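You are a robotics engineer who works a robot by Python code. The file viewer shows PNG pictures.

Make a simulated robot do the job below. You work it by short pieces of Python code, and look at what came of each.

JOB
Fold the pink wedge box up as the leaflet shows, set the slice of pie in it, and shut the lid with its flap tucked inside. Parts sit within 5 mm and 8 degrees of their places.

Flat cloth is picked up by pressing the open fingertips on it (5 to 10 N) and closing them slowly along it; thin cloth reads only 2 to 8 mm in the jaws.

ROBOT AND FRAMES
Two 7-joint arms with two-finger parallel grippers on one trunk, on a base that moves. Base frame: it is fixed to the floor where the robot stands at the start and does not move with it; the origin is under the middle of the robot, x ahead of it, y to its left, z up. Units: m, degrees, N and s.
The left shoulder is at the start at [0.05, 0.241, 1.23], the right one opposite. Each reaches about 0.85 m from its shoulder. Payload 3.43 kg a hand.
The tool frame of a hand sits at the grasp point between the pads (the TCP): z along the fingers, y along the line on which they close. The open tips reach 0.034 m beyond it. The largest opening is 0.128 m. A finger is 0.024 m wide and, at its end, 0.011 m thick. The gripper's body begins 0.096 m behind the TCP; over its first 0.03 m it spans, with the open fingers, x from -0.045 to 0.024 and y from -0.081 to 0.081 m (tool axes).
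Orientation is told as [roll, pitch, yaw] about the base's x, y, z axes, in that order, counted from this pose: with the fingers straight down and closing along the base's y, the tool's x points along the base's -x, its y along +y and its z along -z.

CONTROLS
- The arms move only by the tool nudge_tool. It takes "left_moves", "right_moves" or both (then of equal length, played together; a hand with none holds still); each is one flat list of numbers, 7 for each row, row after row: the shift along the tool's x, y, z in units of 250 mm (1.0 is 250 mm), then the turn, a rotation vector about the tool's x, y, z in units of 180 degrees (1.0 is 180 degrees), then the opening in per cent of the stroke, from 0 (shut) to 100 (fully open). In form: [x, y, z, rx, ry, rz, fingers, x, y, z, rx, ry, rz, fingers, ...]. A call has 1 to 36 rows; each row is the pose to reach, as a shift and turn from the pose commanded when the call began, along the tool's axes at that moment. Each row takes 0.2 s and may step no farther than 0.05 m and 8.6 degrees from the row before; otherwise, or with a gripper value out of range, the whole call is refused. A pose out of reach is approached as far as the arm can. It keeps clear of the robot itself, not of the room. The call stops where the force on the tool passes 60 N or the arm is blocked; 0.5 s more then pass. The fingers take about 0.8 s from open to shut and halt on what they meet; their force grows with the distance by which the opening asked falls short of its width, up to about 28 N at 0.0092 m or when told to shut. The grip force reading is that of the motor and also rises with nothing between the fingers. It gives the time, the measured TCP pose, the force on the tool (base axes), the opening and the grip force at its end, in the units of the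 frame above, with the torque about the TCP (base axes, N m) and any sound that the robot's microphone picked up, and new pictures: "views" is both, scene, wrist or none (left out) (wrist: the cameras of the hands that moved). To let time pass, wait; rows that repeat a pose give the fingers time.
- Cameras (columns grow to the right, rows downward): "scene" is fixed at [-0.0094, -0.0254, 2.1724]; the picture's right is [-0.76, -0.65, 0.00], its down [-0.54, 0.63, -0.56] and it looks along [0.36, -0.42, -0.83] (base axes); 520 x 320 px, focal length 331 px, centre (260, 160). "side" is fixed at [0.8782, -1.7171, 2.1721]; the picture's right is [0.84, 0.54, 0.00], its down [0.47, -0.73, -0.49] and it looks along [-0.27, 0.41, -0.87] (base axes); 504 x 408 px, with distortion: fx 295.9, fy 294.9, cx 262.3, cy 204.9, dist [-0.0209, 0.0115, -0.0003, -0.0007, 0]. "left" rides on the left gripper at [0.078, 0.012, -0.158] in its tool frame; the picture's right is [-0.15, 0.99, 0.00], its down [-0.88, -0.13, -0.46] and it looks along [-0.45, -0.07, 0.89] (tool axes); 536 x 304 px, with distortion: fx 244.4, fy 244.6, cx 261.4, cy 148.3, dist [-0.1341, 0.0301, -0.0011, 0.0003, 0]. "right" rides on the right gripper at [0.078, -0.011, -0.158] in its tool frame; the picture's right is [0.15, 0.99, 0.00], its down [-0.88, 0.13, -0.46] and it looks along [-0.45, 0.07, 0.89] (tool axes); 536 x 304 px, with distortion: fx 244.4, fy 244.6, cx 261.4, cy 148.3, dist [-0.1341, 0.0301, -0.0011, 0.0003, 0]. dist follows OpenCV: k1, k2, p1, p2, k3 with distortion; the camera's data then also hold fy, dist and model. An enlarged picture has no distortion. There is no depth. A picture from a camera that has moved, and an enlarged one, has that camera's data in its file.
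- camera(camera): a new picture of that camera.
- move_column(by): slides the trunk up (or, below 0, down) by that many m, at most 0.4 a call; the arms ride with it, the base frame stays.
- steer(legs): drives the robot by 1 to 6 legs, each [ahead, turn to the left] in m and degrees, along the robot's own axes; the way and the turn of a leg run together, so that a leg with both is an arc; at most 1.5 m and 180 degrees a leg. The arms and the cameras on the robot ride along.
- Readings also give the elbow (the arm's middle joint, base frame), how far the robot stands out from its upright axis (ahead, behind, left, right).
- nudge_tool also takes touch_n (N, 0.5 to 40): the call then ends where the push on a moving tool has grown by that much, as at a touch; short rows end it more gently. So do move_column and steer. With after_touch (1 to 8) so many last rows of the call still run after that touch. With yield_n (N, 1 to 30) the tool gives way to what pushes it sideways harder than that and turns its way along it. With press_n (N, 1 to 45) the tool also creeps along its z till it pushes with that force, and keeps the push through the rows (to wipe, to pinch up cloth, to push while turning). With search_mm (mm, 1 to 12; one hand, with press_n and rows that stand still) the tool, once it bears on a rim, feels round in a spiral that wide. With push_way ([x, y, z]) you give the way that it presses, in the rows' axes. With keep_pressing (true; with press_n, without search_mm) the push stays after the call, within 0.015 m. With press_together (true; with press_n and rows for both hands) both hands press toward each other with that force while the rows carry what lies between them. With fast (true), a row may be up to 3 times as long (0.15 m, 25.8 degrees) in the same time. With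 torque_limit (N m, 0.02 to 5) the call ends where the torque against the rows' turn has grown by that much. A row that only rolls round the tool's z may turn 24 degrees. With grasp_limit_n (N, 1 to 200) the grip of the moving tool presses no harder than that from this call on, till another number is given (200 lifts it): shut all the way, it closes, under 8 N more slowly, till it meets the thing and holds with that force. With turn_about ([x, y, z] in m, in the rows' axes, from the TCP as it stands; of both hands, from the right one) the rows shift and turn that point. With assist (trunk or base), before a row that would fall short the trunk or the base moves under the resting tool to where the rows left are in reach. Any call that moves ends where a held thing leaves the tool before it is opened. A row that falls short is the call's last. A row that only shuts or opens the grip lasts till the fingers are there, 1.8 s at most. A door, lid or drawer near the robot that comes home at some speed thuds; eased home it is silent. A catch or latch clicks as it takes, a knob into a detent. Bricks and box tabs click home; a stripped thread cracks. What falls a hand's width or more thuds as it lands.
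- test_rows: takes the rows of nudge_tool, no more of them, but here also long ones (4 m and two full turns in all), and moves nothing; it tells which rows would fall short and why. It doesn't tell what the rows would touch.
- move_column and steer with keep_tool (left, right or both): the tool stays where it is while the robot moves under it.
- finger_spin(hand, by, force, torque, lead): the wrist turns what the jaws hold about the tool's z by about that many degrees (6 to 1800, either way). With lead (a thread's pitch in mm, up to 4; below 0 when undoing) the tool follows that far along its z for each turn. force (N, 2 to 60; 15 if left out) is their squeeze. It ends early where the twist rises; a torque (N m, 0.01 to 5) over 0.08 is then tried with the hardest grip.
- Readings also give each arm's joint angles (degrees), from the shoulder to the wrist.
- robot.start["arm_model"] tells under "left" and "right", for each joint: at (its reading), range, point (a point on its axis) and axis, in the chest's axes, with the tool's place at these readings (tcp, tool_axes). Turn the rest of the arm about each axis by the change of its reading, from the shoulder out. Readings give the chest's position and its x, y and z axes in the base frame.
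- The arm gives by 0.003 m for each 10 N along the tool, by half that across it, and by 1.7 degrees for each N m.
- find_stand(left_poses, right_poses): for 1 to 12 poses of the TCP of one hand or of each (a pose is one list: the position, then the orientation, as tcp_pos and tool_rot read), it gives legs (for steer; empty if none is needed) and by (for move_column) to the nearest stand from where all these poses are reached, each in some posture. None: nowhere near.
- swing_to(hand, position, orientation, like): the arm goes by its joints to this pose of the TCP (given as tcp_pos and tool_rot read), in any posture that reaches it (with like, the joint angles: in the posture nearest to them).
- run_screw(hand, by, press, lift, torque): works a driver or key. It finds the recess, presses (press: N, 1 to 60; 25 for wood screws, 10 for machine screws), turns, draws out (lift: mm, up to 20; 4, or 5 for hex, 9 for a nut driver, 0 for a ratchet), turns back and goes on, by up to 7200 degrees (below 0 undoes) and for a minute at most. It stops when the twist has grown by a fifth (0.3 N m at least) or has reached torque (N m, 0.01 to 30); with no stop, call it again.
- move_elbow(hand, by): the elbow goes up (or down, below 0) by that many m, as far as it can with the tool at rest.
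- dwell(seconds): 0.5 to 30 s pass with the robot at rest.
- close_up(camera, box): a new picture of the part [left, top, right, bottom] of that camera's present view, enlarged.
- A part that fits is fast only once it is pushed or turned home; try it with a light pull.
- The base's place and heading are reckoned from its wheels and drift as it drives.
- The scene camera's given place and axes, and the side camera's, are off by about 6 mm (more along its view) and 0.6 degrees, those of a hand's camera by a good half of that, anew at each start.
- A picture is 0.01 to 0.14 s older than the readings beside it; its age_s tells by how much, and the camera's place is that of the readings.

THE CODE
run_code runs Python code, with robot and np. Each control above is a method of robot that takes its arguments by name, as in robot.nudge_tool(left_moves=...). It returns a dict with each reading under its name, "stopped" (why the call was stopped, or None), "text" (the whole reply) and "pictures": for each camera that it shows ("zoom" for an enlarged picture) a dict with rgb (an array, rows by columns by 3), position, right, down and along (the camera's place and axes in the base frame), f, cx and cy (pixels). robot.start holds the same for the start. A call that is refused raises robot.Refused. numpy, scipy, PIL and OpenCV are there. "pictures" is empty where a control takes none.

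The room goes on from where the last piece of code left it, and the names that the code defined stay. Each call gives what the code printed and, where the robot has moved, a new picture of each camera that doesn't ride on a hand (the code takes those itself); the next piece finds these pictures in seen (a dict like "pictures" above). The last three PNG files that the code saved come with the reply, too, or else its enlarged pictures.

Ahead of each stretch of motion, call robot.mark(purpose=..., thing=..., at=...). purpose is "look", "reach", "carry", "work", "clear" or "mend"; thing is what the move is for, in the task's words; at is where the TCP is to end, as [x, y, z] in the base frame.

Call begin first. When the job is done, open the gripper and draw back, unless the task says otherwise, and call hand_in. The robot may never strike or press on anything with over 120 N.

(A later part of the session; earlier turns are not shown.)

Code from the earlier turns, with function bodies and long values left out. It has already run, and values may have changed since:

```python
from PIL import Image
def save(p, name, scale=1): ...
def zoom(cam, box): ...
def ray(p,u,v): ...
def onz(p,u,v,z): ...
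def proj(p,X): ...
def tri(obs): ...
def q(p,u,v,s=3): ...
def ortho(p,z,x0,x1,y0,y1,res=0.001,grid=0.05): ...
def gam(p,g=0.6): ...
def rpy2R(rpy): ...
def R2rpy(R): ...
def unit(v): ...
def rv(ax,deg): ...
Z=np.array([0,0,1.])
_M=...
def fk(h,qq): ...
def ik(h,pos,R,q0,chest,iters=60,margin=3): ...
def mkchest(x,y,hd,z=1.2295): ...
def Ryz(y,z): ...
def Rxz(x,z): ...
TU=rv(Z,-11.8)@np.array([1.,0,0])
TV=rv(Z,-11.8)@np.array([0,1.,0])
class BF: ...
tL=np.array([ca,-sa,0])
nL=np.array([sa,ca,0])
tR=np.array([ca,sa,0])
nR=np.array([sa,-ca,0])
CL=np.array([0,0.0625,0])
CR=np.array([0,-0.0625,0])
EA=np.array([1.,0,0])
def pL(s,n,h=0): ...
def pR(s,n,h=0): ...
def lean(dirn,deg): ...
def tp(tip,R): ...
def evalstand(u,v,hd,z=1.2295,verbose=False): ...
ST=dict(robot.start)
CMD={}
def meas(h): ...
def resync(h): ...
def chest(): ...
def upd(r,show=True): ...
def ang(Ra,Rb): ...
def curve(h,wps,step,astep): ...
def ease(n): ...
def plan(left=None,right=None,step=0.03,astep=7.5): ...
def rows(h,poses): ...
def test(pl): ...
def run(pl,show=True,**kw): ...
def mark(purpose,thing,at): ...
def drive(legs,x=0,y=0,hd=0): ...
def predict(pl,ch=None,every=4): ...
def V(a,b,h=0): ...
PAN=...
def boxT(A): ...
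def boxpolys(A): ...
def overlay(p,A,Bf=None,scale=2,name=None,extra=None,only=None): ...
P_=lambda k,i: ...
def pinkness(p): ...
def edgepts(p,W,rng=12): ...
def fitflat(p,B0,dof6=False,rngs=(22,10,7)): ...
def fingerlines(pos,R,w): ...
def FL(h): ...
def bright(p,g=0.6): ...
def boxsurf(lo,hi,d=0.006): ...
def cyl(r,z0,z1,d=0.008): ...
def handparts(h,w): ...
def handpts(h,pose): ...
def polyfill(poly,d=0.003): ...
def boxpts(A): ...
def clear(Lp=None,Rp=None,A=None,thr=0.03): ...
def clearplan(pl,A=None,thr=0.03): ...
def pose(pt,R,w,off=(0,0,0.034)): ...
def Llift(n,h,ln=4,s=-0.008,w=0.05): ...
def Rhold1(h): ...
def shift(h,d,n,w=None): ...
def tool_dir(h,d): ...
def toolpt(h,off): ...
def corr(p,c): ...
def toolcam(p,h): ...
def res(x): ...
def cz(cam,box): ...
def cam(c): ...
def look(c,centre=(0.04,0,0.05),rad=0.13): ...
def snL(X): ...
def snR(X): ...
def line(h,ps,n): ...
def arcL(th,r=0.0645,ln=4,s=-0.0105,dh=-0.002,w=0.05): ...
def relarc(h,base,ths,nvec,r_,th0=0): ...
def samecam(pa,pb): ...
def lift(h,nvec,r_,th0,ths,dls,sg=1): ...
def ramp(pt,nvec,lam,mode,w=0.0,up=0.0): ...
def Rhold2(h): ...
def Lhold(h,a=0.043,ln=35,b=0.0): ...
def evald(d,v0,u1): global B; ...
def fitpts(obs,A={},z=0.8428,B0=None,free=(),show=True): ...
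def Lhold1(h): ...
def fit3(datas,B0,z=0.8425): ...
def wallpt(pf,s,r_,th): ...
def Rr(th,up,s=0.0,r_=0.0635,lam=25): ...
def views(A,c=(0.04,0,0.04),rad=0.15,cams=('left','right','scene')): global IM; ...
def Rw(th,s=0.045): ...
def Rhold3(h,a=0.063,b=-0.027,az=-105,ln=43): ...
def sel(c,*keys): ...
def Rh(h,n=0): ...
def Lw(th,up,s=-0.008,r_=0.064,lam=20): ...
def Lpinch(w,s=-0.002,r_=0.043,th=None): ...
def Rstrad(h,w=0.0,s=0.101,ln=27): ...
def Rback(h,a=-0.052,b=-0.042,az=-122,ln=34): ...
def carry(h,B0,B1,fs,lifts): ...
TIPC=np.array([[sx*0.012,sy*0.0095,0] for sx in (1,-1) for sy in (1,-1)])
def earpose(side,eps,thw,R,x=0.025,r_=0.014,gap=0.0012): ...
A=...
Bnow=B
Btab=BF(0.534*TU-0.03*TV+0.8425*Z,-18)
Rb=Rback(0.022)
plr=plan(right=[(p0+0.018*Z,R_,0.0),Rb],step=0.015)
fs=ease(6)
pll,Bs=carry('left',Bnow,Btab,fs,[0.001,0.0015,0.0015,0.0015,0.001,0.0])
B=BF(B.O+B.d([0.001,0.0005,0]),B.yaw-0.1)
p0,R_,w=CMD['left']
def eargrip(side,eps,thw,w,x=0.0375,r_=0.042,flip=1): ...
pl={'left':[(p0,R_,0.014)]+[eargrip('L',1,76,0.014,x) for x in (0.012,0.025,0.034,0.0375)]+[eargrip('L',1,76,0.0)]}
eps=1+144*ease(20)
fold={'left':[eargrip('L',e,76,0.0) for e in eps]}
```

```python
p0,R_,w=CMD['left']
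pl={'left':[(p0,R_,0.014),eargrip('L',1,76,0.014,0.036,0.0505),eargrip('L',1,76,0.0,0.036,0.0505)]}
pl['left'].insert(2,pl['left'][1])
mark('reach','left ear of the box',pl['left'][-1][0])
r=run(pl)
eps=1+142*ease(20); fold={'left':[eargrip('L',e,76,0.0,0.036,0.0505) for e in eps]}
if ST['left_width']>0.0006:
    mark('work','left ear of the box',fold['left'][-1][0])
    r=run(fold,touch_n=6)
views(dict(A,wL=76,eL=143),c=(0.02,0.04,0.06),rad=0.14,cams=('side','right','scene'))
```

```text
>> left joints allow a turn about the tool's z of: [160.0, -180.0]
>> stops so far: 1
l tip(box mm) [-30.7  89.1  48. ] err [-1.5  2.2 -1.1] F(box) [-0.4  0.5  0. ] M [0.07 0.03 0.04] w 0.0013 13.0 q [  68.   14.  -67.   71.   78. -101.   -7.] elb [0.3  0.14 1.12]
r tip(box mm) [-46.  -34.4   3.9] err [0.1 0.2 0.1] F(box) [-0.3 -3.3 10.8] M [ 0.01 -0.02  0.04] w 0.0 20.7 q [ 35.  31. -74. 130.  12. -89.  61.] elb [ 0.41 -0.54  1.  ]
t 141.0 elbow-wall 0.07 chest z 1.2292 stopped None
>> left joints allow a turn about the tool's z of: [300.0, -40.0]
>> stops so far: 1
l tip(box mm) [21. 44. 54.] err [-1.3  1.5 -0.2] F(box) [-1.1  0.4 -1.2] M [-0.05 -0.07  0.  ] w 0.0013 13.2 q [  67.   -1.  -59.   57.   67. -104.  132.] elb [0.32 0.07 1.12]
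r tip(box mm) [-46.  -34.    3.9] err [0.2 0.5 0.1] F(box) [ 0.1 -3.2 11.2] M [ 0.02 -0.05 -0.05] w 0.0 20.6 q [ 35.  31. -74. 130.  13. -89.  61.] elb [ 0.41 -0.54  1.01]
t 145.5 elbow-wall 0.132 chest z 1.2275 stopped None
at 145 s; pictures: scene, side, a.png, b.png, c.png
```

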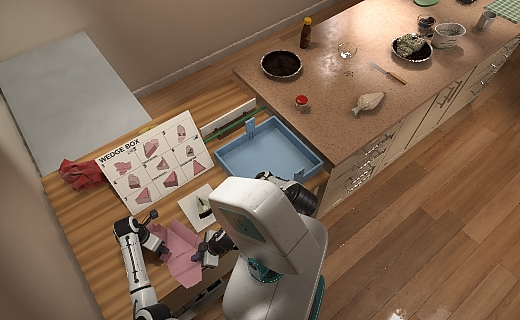

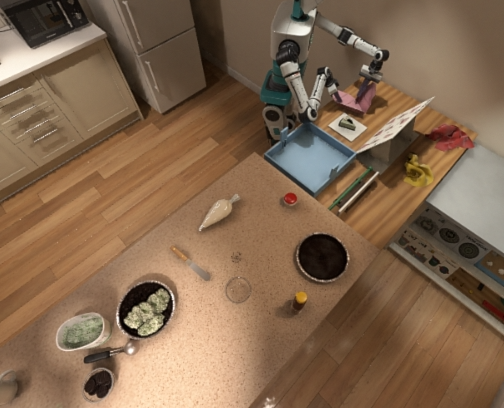

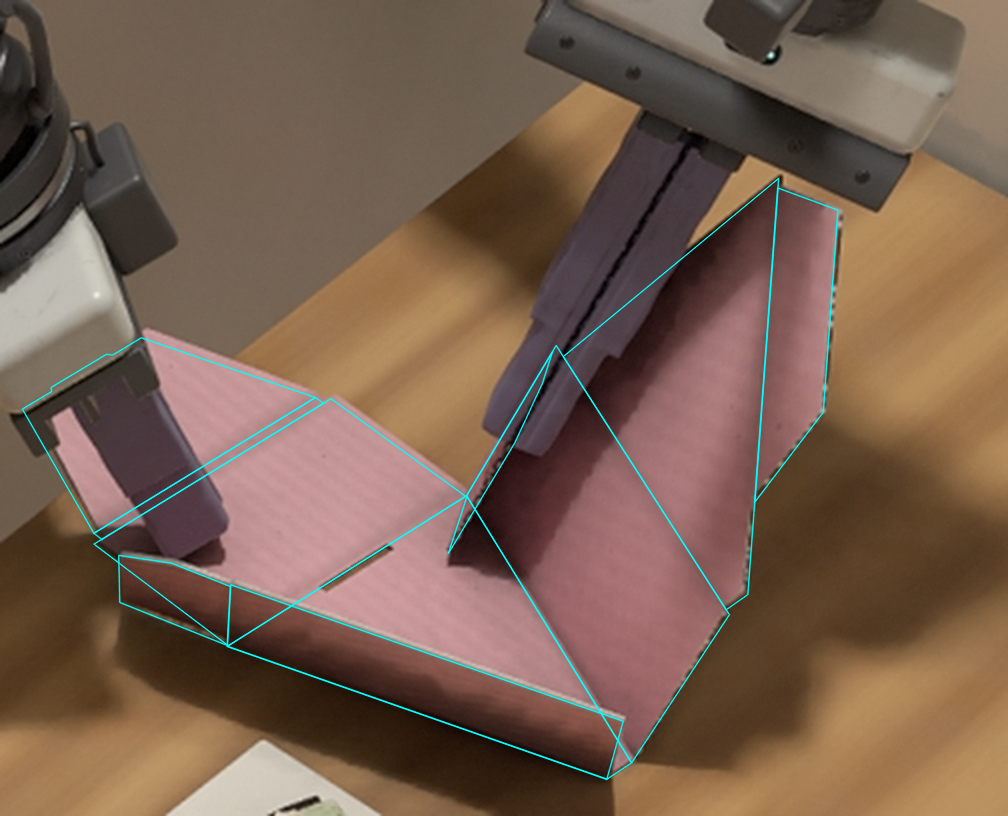

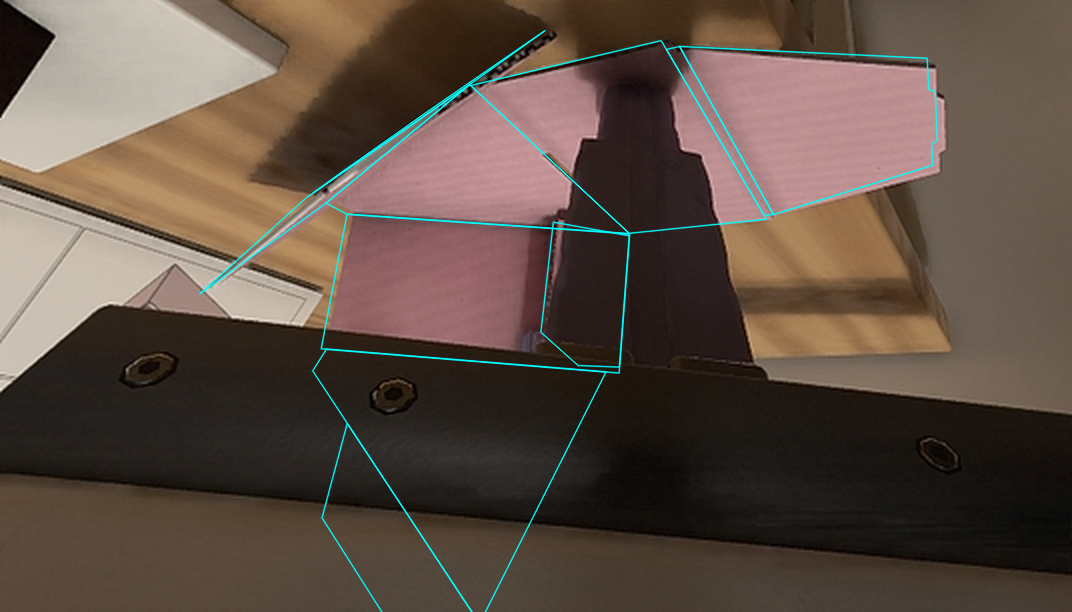

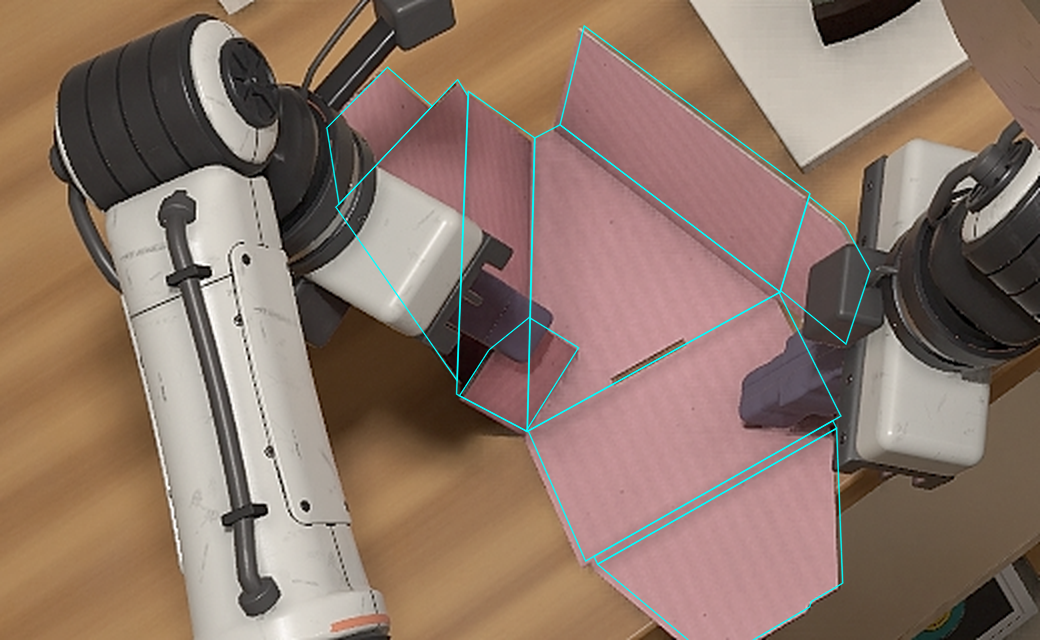

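```python
pl={'left':[eargrip('L',e,76,0.0,0.036,0.0505) for e in (140,134,126,118,111,108)]+[eargrip('L',108,76,0.02,0.036,0.0505)]+[eargrip('L',e,76,0.02,0.037,r_) for e,r_ in ((104,0.056),(97,0.066),(89,0.076))]}
CM0=CMD['left']; CMD['left']=pl['left'][-1]
Lwait=pose(V(-0.075,0.05,0.085),Rxz(-EA,lean(-EA,12)),0.0)
pl['left']+=plan(left=[Lwait])['left'][1:]; CMD['left']=CM0
A.update(wL=77,eL=85); predict(pl,every=6); clearplan({'left':pl['left'][9:]},A,0.02)
mark('clear','left ear of the box',Lwait[0])
r=run(pl); resync('left')
views(A,c=(0.02,0.02,0.05),rad=0.16,cams=('side','left','scene'))
```

```text
left 5 [  66.    4.  -62.   65.   71. -104.  102.] [0.316 0.091 1.11 ] wall 0.117 err 0.0001
left 11 [  67.   10.  -63.   79.   72. -106.   77.] [0.305 0.122 1.118] wall 0.088 err 0.0000
left 17 [  66.   22.  -69.  105.   67. -100.   51.] [0.269 0.175 1.114] wall 0.044 err 0.0000
left 20 [ 65.  26. -70. 114.  64. -97.  41.] [0.252 0.195 1.115] wall 0.028 err 0.0001
{'Lf+-eL': (17, 0), 'Lf--eL': (16, 1), 'Rf+-table': (-1, 0), 'Rf+-tabletop': (1, 0), 'Rf+-back': (0, 0), 'Rf+-top': (4, 0), 'Rf+-in': (8, 0), 'Rf--table': (-1, 0), 'Rf--tabletop': (1, 0), 'Rf--back': (1, 0), 'Rf--top': (13, 0), 'Rf--in': (17, 0)}
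>> left joints allow a turn about the tool's z of: [220.0, -140.0]
>> stops so far: 1
l tip(box mm) [-77.7  50.6  84.4] err [-2.3  1.4 -0.6] F(box) [ 0.3 -0.1 -0.1] M [-0.02  0.03  0.05] w 0.0 3.9 q [ 69.  28. -74. 114.  67. -94.  43.] elb [0.26 0.2  1.13]
r tip(box mm) [-47.  -34.2   5.5] err [-0.7  0.6  1.7] F(box) [-0.1 -3.3 10.8] M [-0.02 -0.05 -0.02] w 0.0 20.1 q [ 35.  31. -74. 130.  12. -89.  61.] elb [ 0.41 -0.54  1.01]
t 150.3 elbow-wall 0.022 chest z 1.2279 stopped None
at 150 s; pictures: scene, side, a.png, b.png, c.png
```

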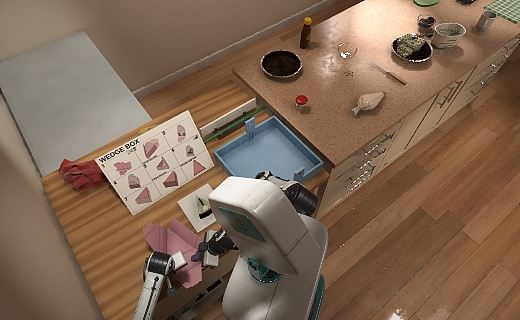

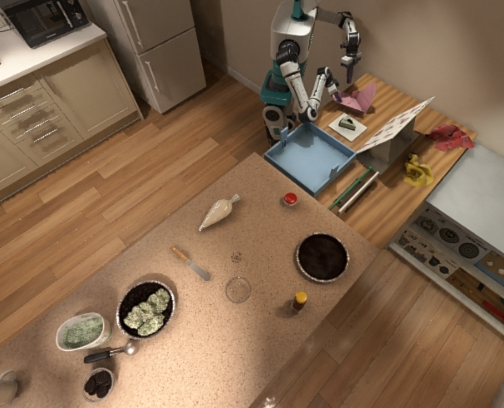

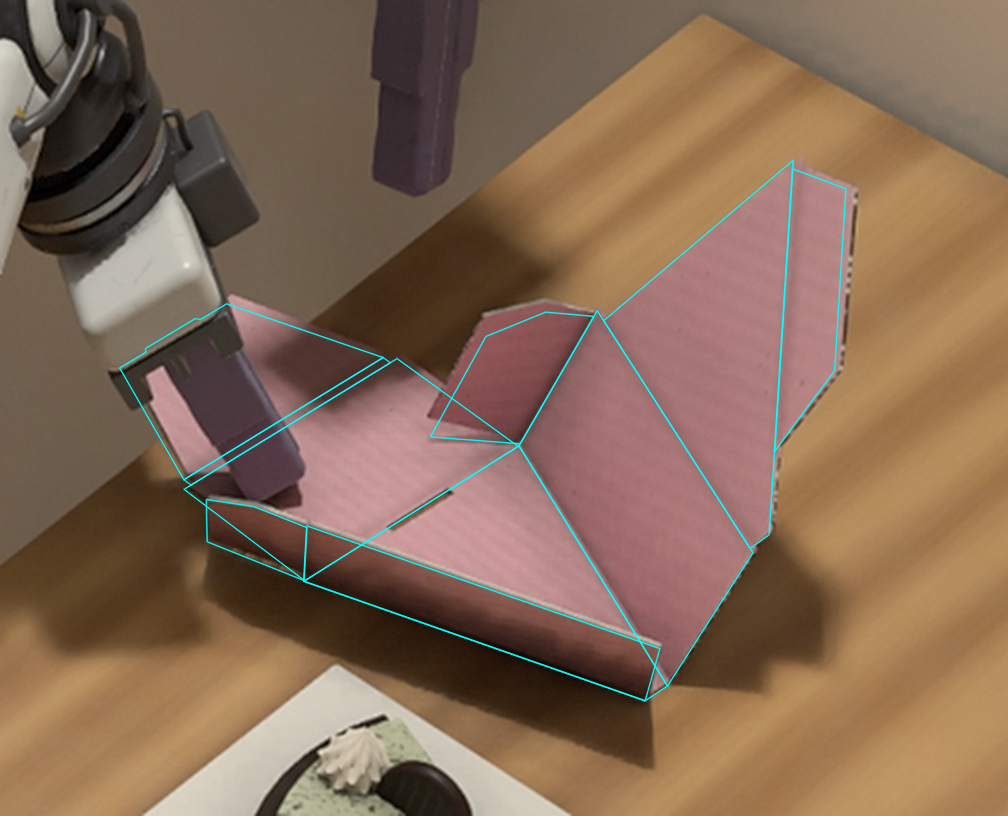

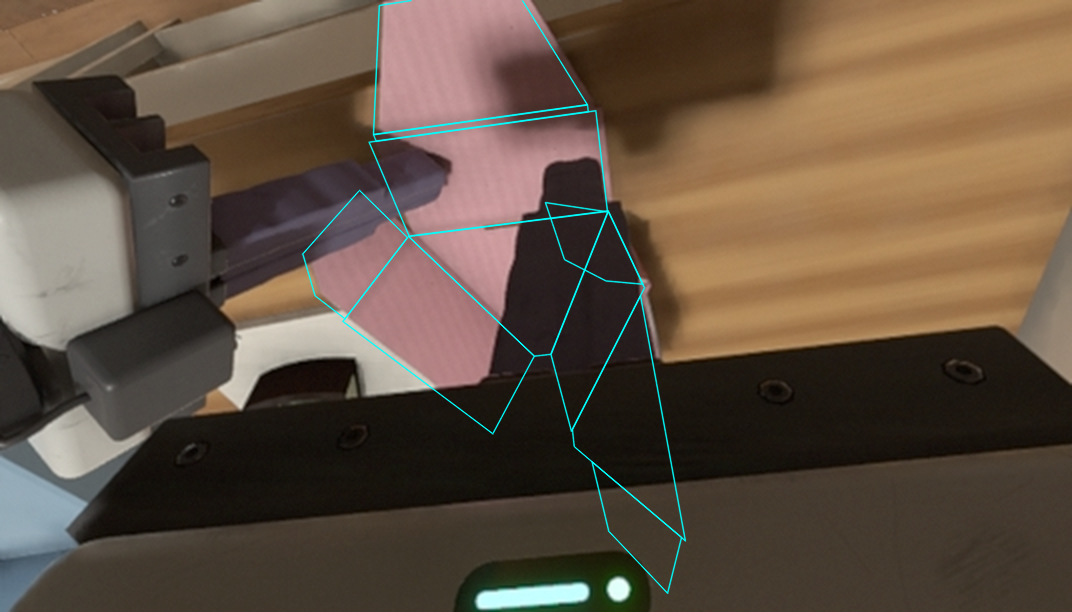

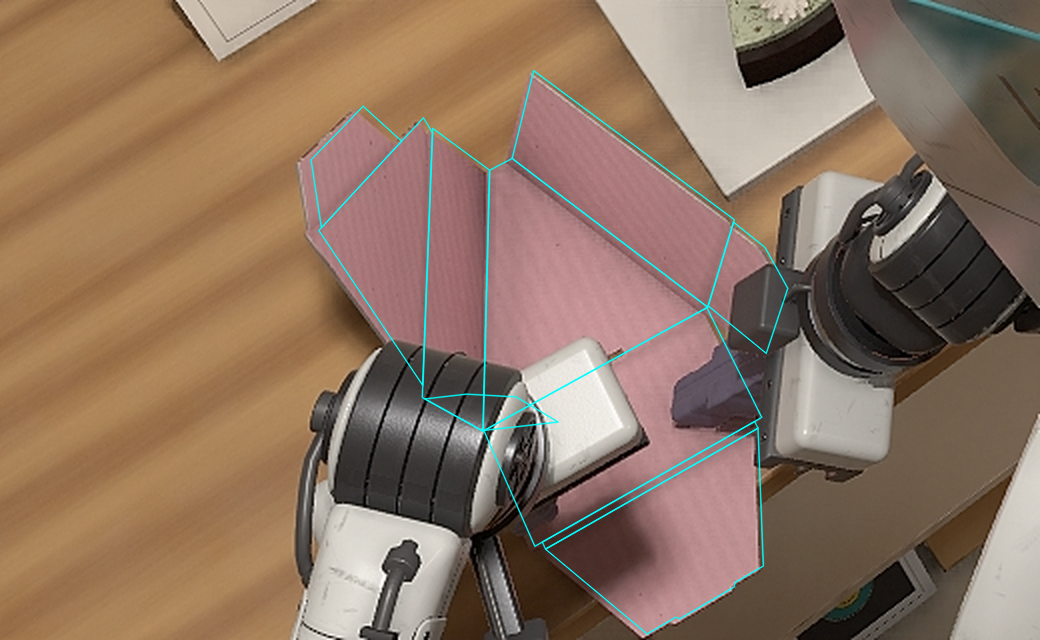

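```python
import inspect
A.update(wL=75,wR=59,eL=74,eR=0)
views(A)
print(PAN)
print(TIPC)
```

```text
{'base': (None, None, None, [array([0.    , 0.0625, 0.    ]), array([ 0.    , -0.0625,  0.    ]), array([ 0.1288, -0.0065,  0.    ]), array([0.1288, 0.0065, 0.    ])]), 'wR': ('base', array([ 0.    , -0.0625,  0.    ]), array([-0.9171, -0.3987, -0.    ]), [array([ 0.    , -0.0625,  0.    ]), array([ 0.0253, -0.1207,  0.    ]), array([ 0.1542, -0.0647,  0.    ]), array([ 0.1288, -0.0065,  0.    ])]), 'eR': ('wR', array([ 0.    , -0.0625,  0.    ]), array([-0.3987,  0.9171, -0.    ]), [array([ 0.0004, -0.0634,  0.    ]), array([-0.0377, -0.08  ,  0.    ]), array([-0.0189, -0.1238,  0.    ]), array([ 0.0044, -0.1279,  0.    ]), array([ 0.0246, -0.1191,  0.    ])]), 'wL': ('base', array([0.    , 0.0625, 0.    ]), array([ 0.9171, -0.3987,  0.    ]), [array([0.    , 0.0625, 0.    ]), array([0.1288, 0.0065, 0.    ]), array([0.1545, 0.0654, 0.    ]), array([0.0256, 0.1215, 0.    ])]), 'eL': ('wL', array([0.    , 0.0625, 0.    ]), array([0.3987, 0.9171, 0.    ]), [array([0.0004, 0.0634, 0.    ]), array([0.0246, 0.1191, 0.    ]), array([0.0044, 0.1279, 0.    ]), array([-0.0189,  0.1238,  0.    ]), array([-0.0377,  0.08  ,  0.    ])]), 'lid': ('wL', array([0.0256, 0.1215, 0.    ]), array([ 0.9171, -0.3987,  0.    ]), [array([0.0311, 0.1191, 0.    ]), array([0.1522, 0.0664, 0.    ]), array([0.1603, 0.0739, 0.    ]), array([0.1136, 0.1971, 0.    ])]), 'flap': ('lid', array([0.1145, 0.1943, 0.    ]), array([ 0.3565, -0.9343,  0.    ]), [array([0.1145, 0.1943, 0.    ]), array([0.1499, 0.1017, 0.    ]), array([0.169 , 0.1361, 0.    ]), array([0.1463, 0.1945, 0.    ])]), 'back': ('base', array([0., 0., 0.]), array([0., 1., 0.]), [array([0.   , 0.062, 0.   ]), array([-0.0665,  0.062 ,  0.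    ]), array([-0.0665, -0.062 ,  0.    ]), array([ 0.   , -0.062,  0.   ])]), 'top': ('back', array([-0.0665,  0.    ,  0.    ]), array([0., 1., 0.]), [array([-0.0665,  0.058 ,  0.    ]), array([-0.0705,  0.058 ,  0.    ]), array([-0.0705, -0.058 ,  0.    ]), array([-0.0665, -0.058 ,  0.    ])]), 'in': ('top', array([-0.0705,  0.    ,  0.    ]), array([0., 1., 0.]), [array([-0.0705,  0.058 ,  0.    ]), array([-0.1333,  0.0312,  0.    ]), array([-0.1333,  0.016 ,  0.    ]), array([-0.135 ,  0.0145,  0.    ]), array([-0.135 , -0.0145,  0.    ]), array([-0.1333, -0.016 ,  0.    ]), array([-0.1333, -0.0312,  0.    ]), array([-0.0705, -0.058 ,  0.    ])])}
[[ 0.012   0.0095  0.    ]
 [ 0.012  -0.0095  0.    ]
 [-0.012   0.0095  0.    ]
 [-0.012  -0.0095  0.    ]]
at 150 s; pictures: a.png, b.png, c.png
```

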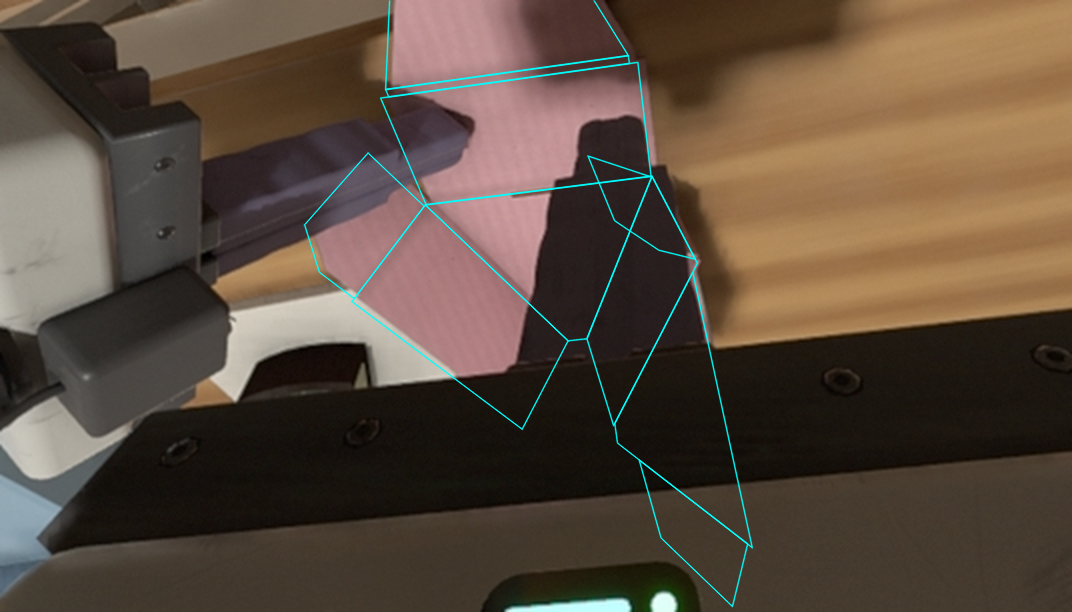

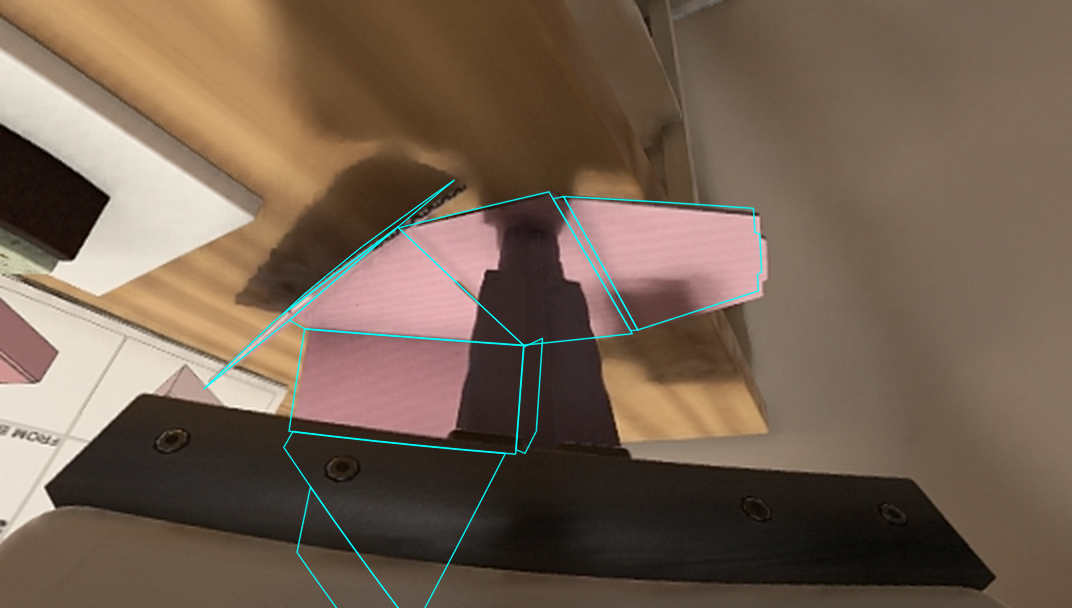

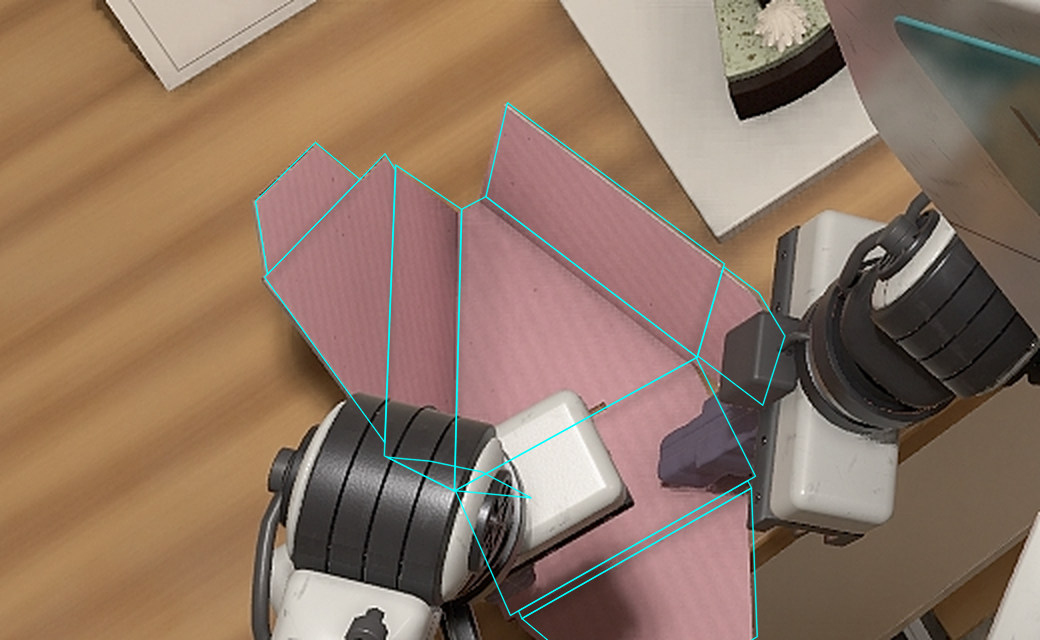

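```python
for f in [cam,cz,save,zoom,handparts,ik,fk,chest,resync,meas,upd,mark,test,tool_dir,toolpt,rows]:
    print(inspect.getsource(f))
p=cam('scene'); Image.fromarray(p['rgb']).resize((1040,640),Image.LANCZOS).save('a.png')
p=cam('side'); Image.fromarray(p['rgb']).resize((1008,816),Image.LANCZOS).save('b.png')
print(ST['text'])
```

```text
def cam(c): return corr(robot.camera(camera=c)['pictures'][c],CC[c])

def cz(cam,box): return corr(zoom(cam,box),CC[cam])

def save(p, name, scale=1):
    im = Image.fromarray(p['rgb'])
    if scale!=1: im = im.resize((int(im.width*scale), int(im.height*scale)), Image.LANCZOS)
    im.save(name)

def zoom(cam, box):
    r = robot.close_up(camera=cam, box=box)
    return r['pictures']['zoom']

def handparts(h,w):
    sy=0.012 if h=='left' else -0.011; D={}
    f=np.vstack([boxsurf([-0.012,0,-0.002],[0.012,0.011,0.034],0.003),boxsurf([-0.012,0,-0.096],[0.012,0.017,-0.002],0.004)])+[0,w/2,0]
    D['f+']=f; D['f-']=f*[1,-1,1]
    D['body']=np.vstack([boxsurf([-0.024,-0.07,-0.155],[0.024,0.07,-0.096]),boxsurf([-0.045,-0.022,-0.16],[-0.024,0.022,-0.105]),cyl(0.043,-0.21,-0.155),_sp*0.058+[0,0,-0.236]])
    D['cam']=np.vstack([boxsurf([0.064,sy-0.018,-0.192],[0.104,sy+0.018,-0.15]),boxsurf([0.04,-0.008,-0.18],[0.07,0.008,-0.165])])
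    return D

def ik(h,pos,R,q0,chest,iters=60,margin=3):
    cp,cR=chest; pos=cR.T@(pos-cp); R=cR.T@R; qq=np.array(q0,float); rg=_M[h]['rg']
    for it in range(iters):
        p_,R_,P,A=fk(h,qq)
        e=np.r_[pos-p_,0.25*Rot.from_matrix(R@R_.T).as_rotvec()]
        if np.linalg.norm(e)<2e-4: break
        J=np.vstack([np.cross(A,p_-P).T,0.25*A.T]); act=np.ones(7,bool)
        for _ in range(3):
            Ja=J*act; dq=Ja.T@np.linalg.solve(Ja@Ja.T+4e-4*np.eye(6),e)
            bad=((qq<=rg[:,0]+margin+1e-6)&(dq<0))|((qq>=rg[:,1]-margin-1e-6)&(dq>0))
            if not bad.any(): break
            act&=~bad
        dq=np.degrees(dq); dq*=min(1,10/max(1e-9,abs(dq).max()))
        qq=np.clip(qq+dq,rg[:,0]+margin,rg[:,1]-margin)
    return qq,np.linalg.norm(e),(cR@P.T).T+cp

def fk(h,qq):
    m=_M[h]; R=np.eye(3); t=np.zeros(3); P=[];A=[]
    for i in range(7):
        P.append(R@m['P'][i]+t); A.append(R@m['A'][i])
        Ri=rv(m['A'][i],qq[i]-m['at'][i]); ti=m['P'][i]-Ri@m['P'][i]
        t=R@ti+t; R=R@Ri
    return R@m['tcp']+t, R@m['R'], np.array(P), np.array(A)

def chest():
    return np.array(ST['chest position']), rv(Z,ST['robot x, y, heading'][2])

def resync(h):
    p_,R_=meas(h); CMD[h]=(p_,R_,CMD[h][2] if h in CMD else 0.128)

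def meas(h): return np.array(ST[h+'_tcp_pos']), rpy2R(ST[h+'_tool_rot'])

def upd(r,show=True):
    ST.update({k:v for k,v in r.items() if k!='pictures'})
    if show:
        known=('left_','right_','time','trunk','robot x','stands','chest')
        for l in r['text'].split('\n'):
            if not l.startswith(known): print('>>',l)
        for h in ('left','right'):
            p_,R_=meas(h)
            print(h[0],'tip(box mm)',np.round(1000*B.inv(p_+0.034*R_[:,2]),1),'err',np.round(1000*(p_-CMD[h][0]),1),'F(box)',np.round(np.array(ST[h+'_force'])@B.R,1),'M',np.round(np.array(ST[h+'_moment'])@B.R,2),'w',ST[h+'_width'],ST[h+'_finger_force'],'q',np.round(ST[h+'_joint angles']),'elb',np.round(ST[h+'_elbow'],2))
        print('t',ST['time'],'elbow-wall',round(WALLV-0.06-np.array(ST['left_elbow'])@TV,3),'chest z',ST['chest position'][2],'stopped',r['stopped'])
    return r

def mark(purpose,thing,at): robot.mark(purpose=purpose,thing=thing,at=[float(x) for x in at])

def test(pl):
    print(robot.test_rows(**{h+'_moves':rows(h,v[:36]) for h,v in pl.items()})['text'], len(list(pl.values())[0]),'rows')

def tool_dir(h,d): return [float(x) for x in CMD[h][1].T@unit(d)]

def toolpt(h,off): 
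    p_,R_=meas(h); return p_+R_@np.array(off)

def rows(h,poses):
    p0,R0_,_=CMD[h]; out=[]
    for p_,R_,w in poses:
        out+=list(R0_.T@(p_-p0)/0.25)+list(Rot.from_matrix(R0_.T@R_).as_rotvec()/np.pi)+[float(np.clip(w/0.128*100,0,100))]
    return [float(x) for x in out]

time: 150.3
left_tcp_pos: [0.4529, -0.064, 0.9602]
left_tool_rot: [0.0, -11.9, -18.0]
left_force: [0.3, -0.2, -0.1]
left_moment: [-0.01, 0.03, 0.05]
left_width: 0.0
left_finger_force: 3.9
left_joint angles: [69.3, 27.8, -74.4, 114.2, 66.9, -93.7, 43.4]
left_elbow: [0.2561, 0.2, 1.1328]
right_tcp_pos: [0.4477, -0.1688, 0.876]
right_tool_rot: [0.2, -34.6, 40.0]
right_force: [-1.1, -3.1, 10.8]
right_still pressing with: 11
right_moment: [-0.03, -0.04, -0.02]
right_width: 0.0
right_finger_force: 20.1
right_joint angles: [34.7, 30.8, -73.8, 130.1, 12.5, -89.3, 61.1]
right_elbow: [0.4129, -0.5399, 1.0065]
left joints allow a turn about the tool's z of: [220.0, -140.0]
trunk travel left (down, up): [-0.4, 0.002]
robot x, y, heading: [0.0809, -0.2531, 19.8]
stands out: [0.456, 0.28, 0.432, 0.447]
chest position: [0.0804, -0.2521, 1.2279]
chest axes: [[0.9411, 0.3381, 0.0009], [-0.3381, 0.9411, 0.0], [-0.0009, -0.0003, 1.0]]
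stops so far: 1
at 150 s; pictures: a.png, b.png
```

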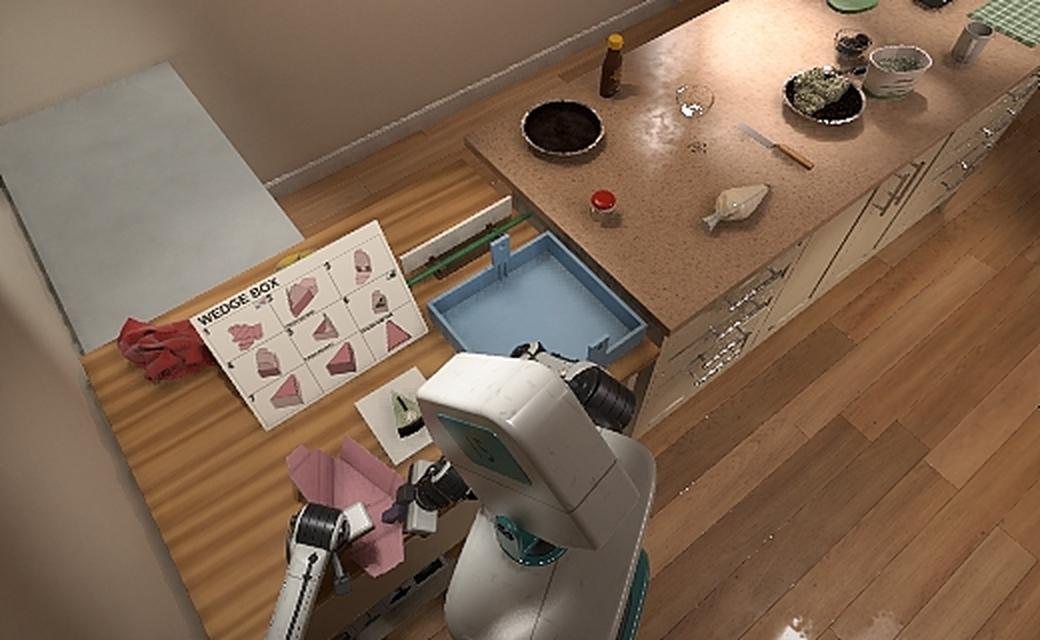

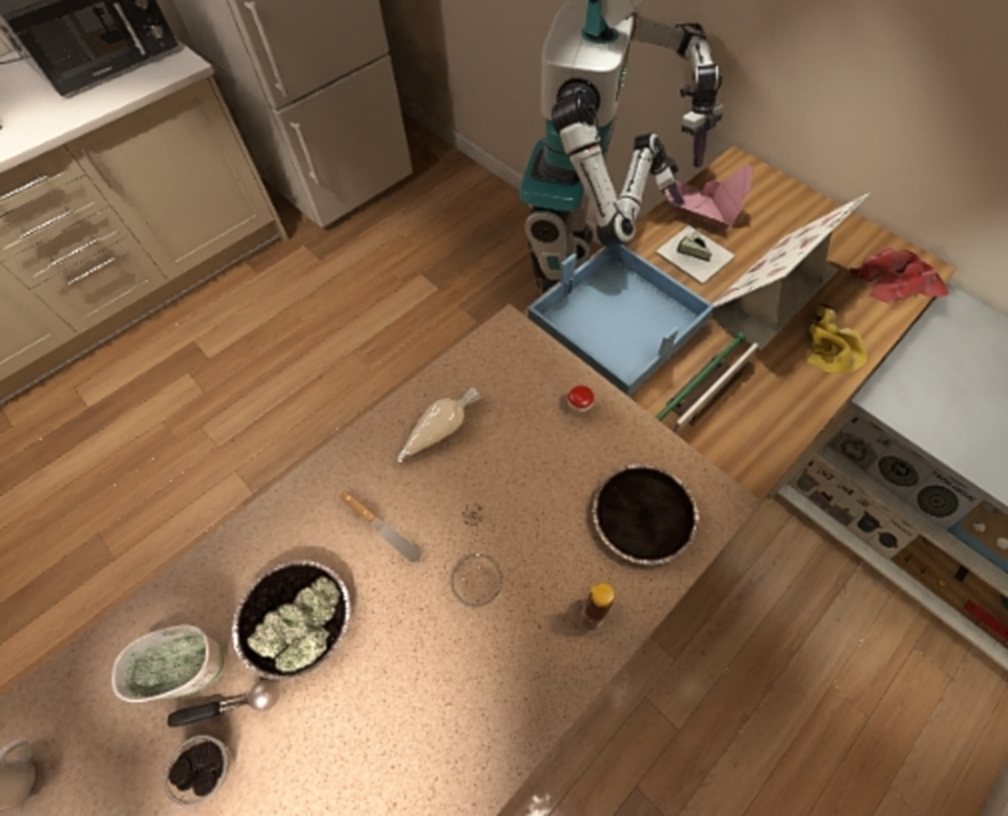

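```python
p=cz('scene',[95,108,220,218]); save(p,'a.png',3); print(p['rgb'].shape)
p=cz('scene',[120,150,185,212]); save(p,'b.png',3)
p=cz('scene',[160,120,215,185]); save(p,'c.png',3)
```

```text
(320, 520, 3)
at 150 s; pictures: a.png, b.png, c.png
```

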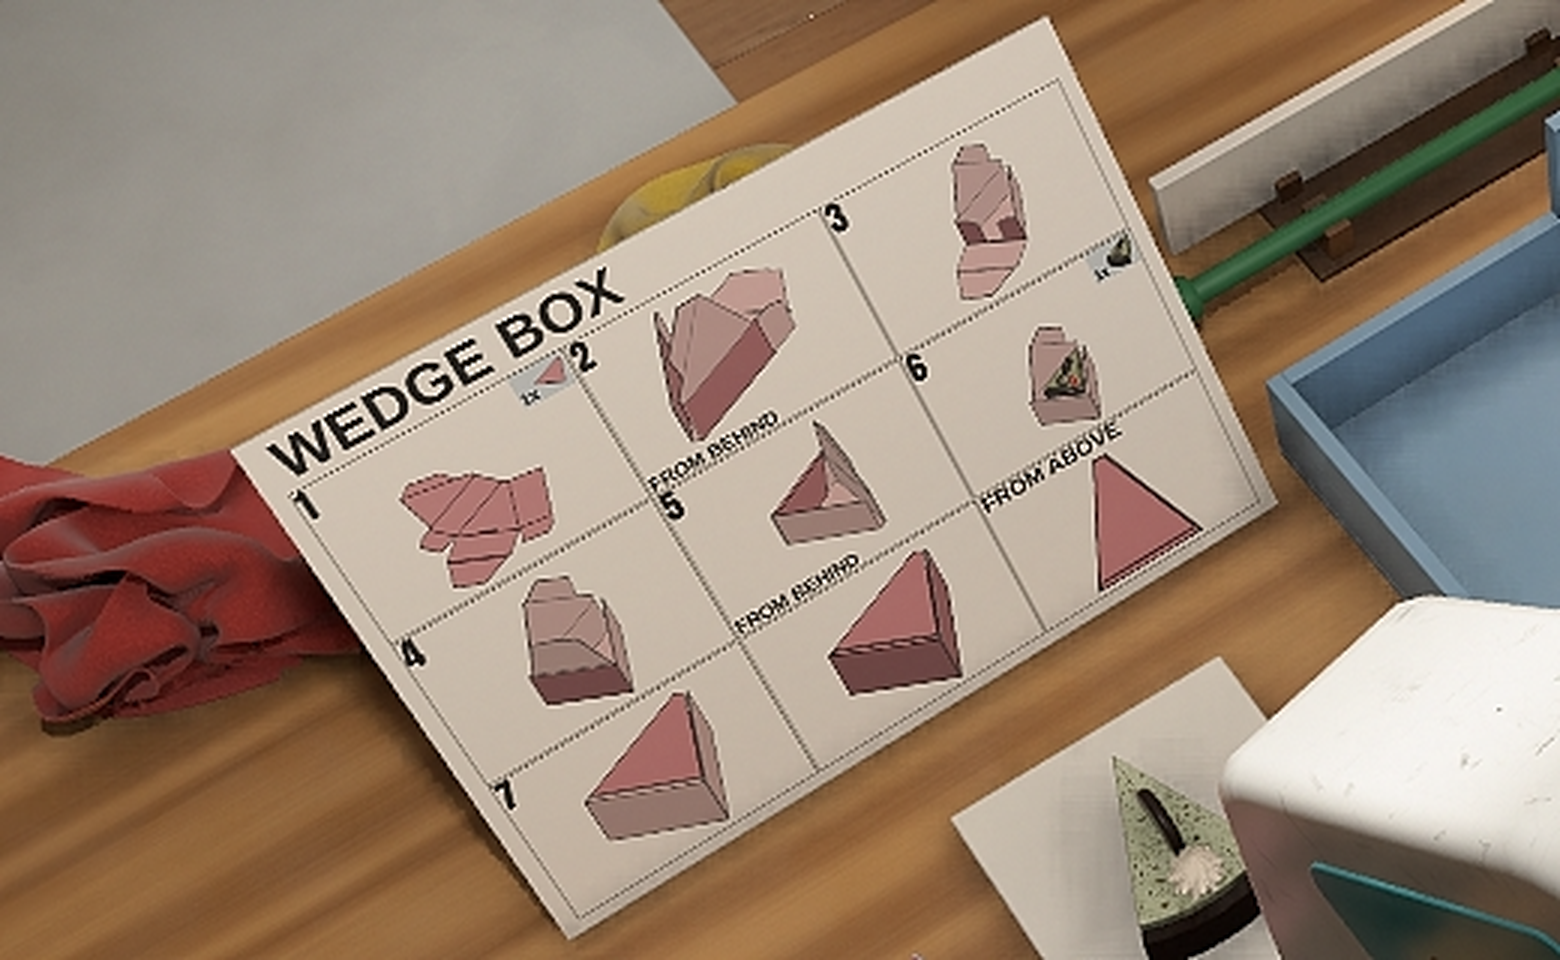

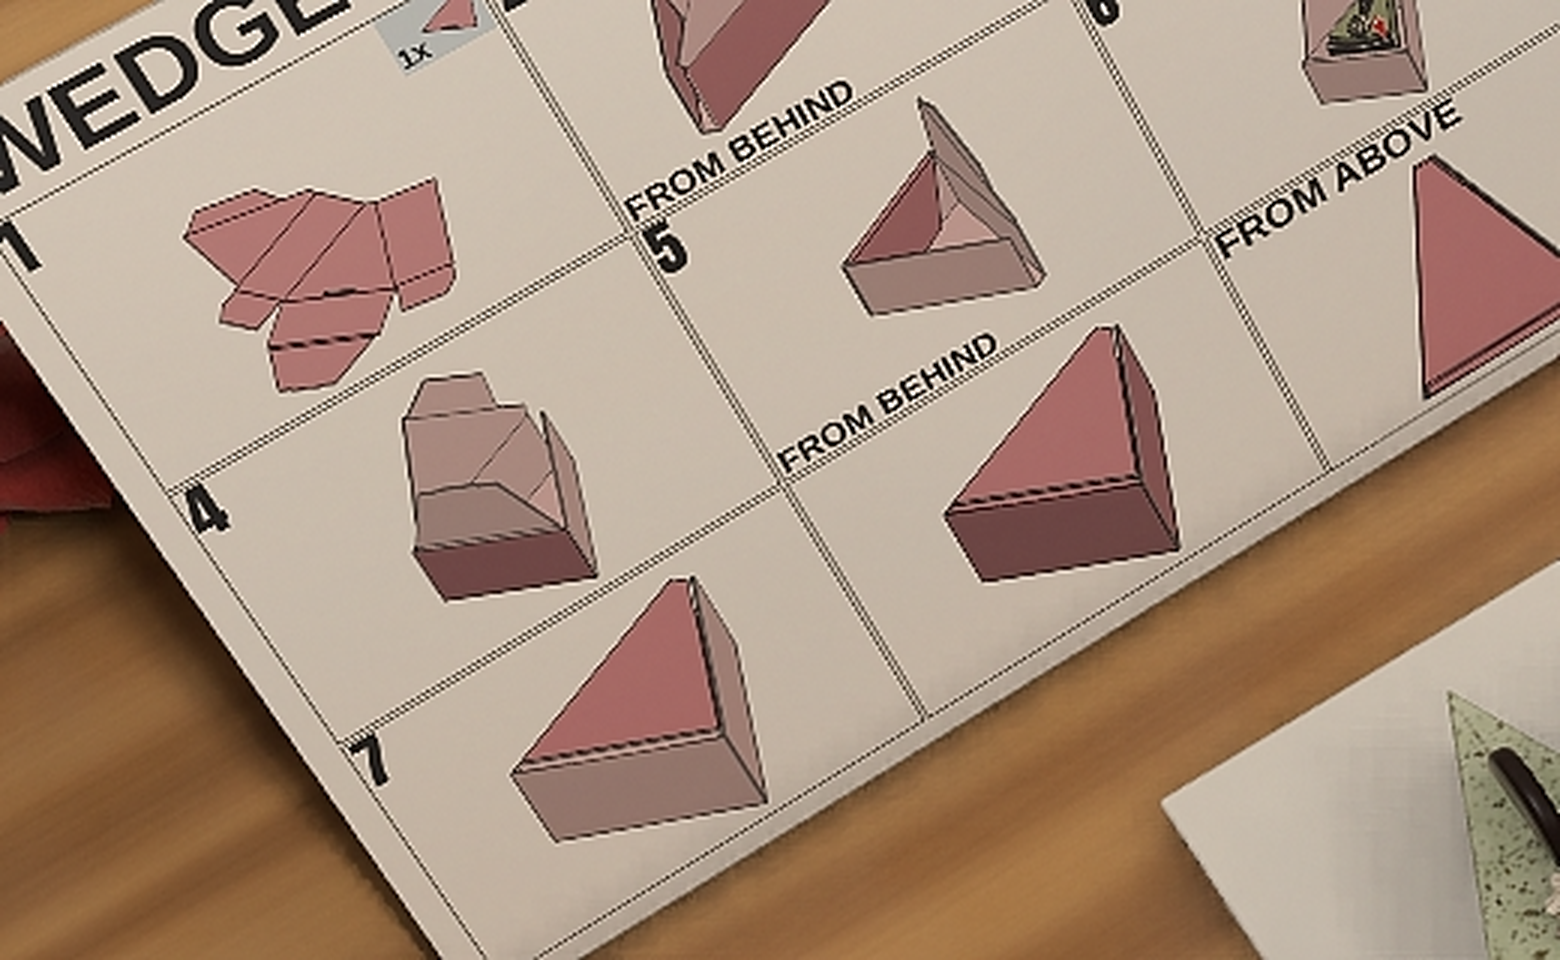

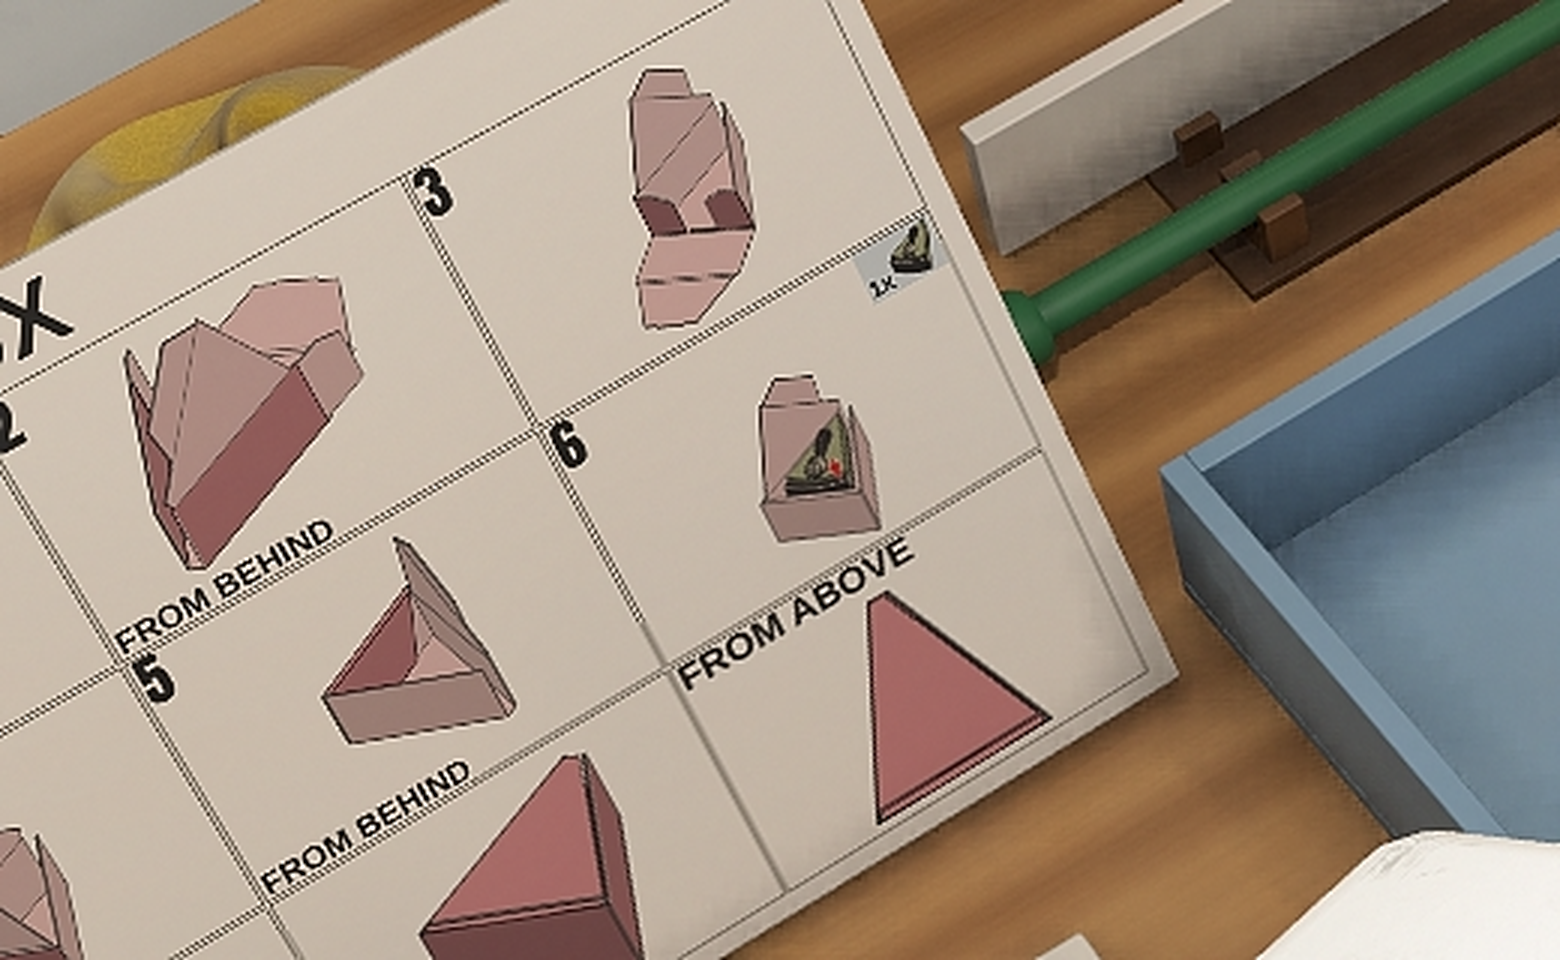

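```python
print(_M['left']['rg'],_M['right']['rg'])
p=cz('left',[90,30,250,140]); save(bright(p,0.55),'a.png',2)
p=cz('right',[215,90,320,235]); save(bright(p,0.5),'b.png',2)
p=cz('left',[250,45,365,190]); save(bright(p,0.5),'c.png',2)
def wallax(side,th):
    C,t,n=(CL,tL,nL) if side=='L' else (CR,tR,nR); tw=np.radians(th)
    return C,t,n*np.cos(tw)+Z*np.sin(tw),-n*np.sin(tw)+Z*np.cos(tw)
def Rpin(th,w,s=0.118,r_=0.040,ln=15):
    C,t,up,inn=wallax('R',th); l=np.radians(ln)
    return pose(C+t*s+up*r_-0.0007*inn,Rxz(t,-(up*np.cos(l)+t*np.sin(l))),w)
for th in (59,75,88):
    ps=Rpin(th,0.02); qq,e,P=ik('right',ps[0],ps[1],[35,31,-74,120,12,-60,-100],chest()); print(th,np.round(qq),e,P[3], clear(None,ps,dict(A,wR=th)))
```

```text
[[ -66.  170.]
 [ -23.  147.]
 [-147.  147.]
 [   2.  144.]
 [-164.  164.]
 [-115.  115.]
 [-172.  172.]] [[ -66.  170.]
 [ -23.  147.]
 [-147.  147.]
 [   2.  144.]
 [-164.  164.]
 [-115.  115.]
 [-172.  172.]]
59 [  61.   37.  -64.   70.   99.  -81. -145.] 0.00012836270830664457 [ 0.4847 -0.5449  1.111 ] {'Rf+-table': 22, 'Rf+-wR': 11, 'Rf--wR': 9}
75 [  66.   27.  -64.   66.   86.  -93. -133.] 3.111499431204024e-05 [ 0.4996 -0.4886  1.1211] {'Rf+-wR': 11, 'Rf--wR': 9, 'Rf--wL': 23, 'Rf--lid': 28}
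88 [  70.   16.  -66.   57.   77. -102. -128.] 6.897883116009194e-05 [ 0.5026 -0.4292  1.1316] {'Rf+-wR': 11, 'Rf--wR': 9, 'Rf--wL': 16, 'Rf--lid': 16, 'Rf--flap': 21, 'Rbody-flap': 14}
at 150 s; pictures: a.png, b.png, c.png
```

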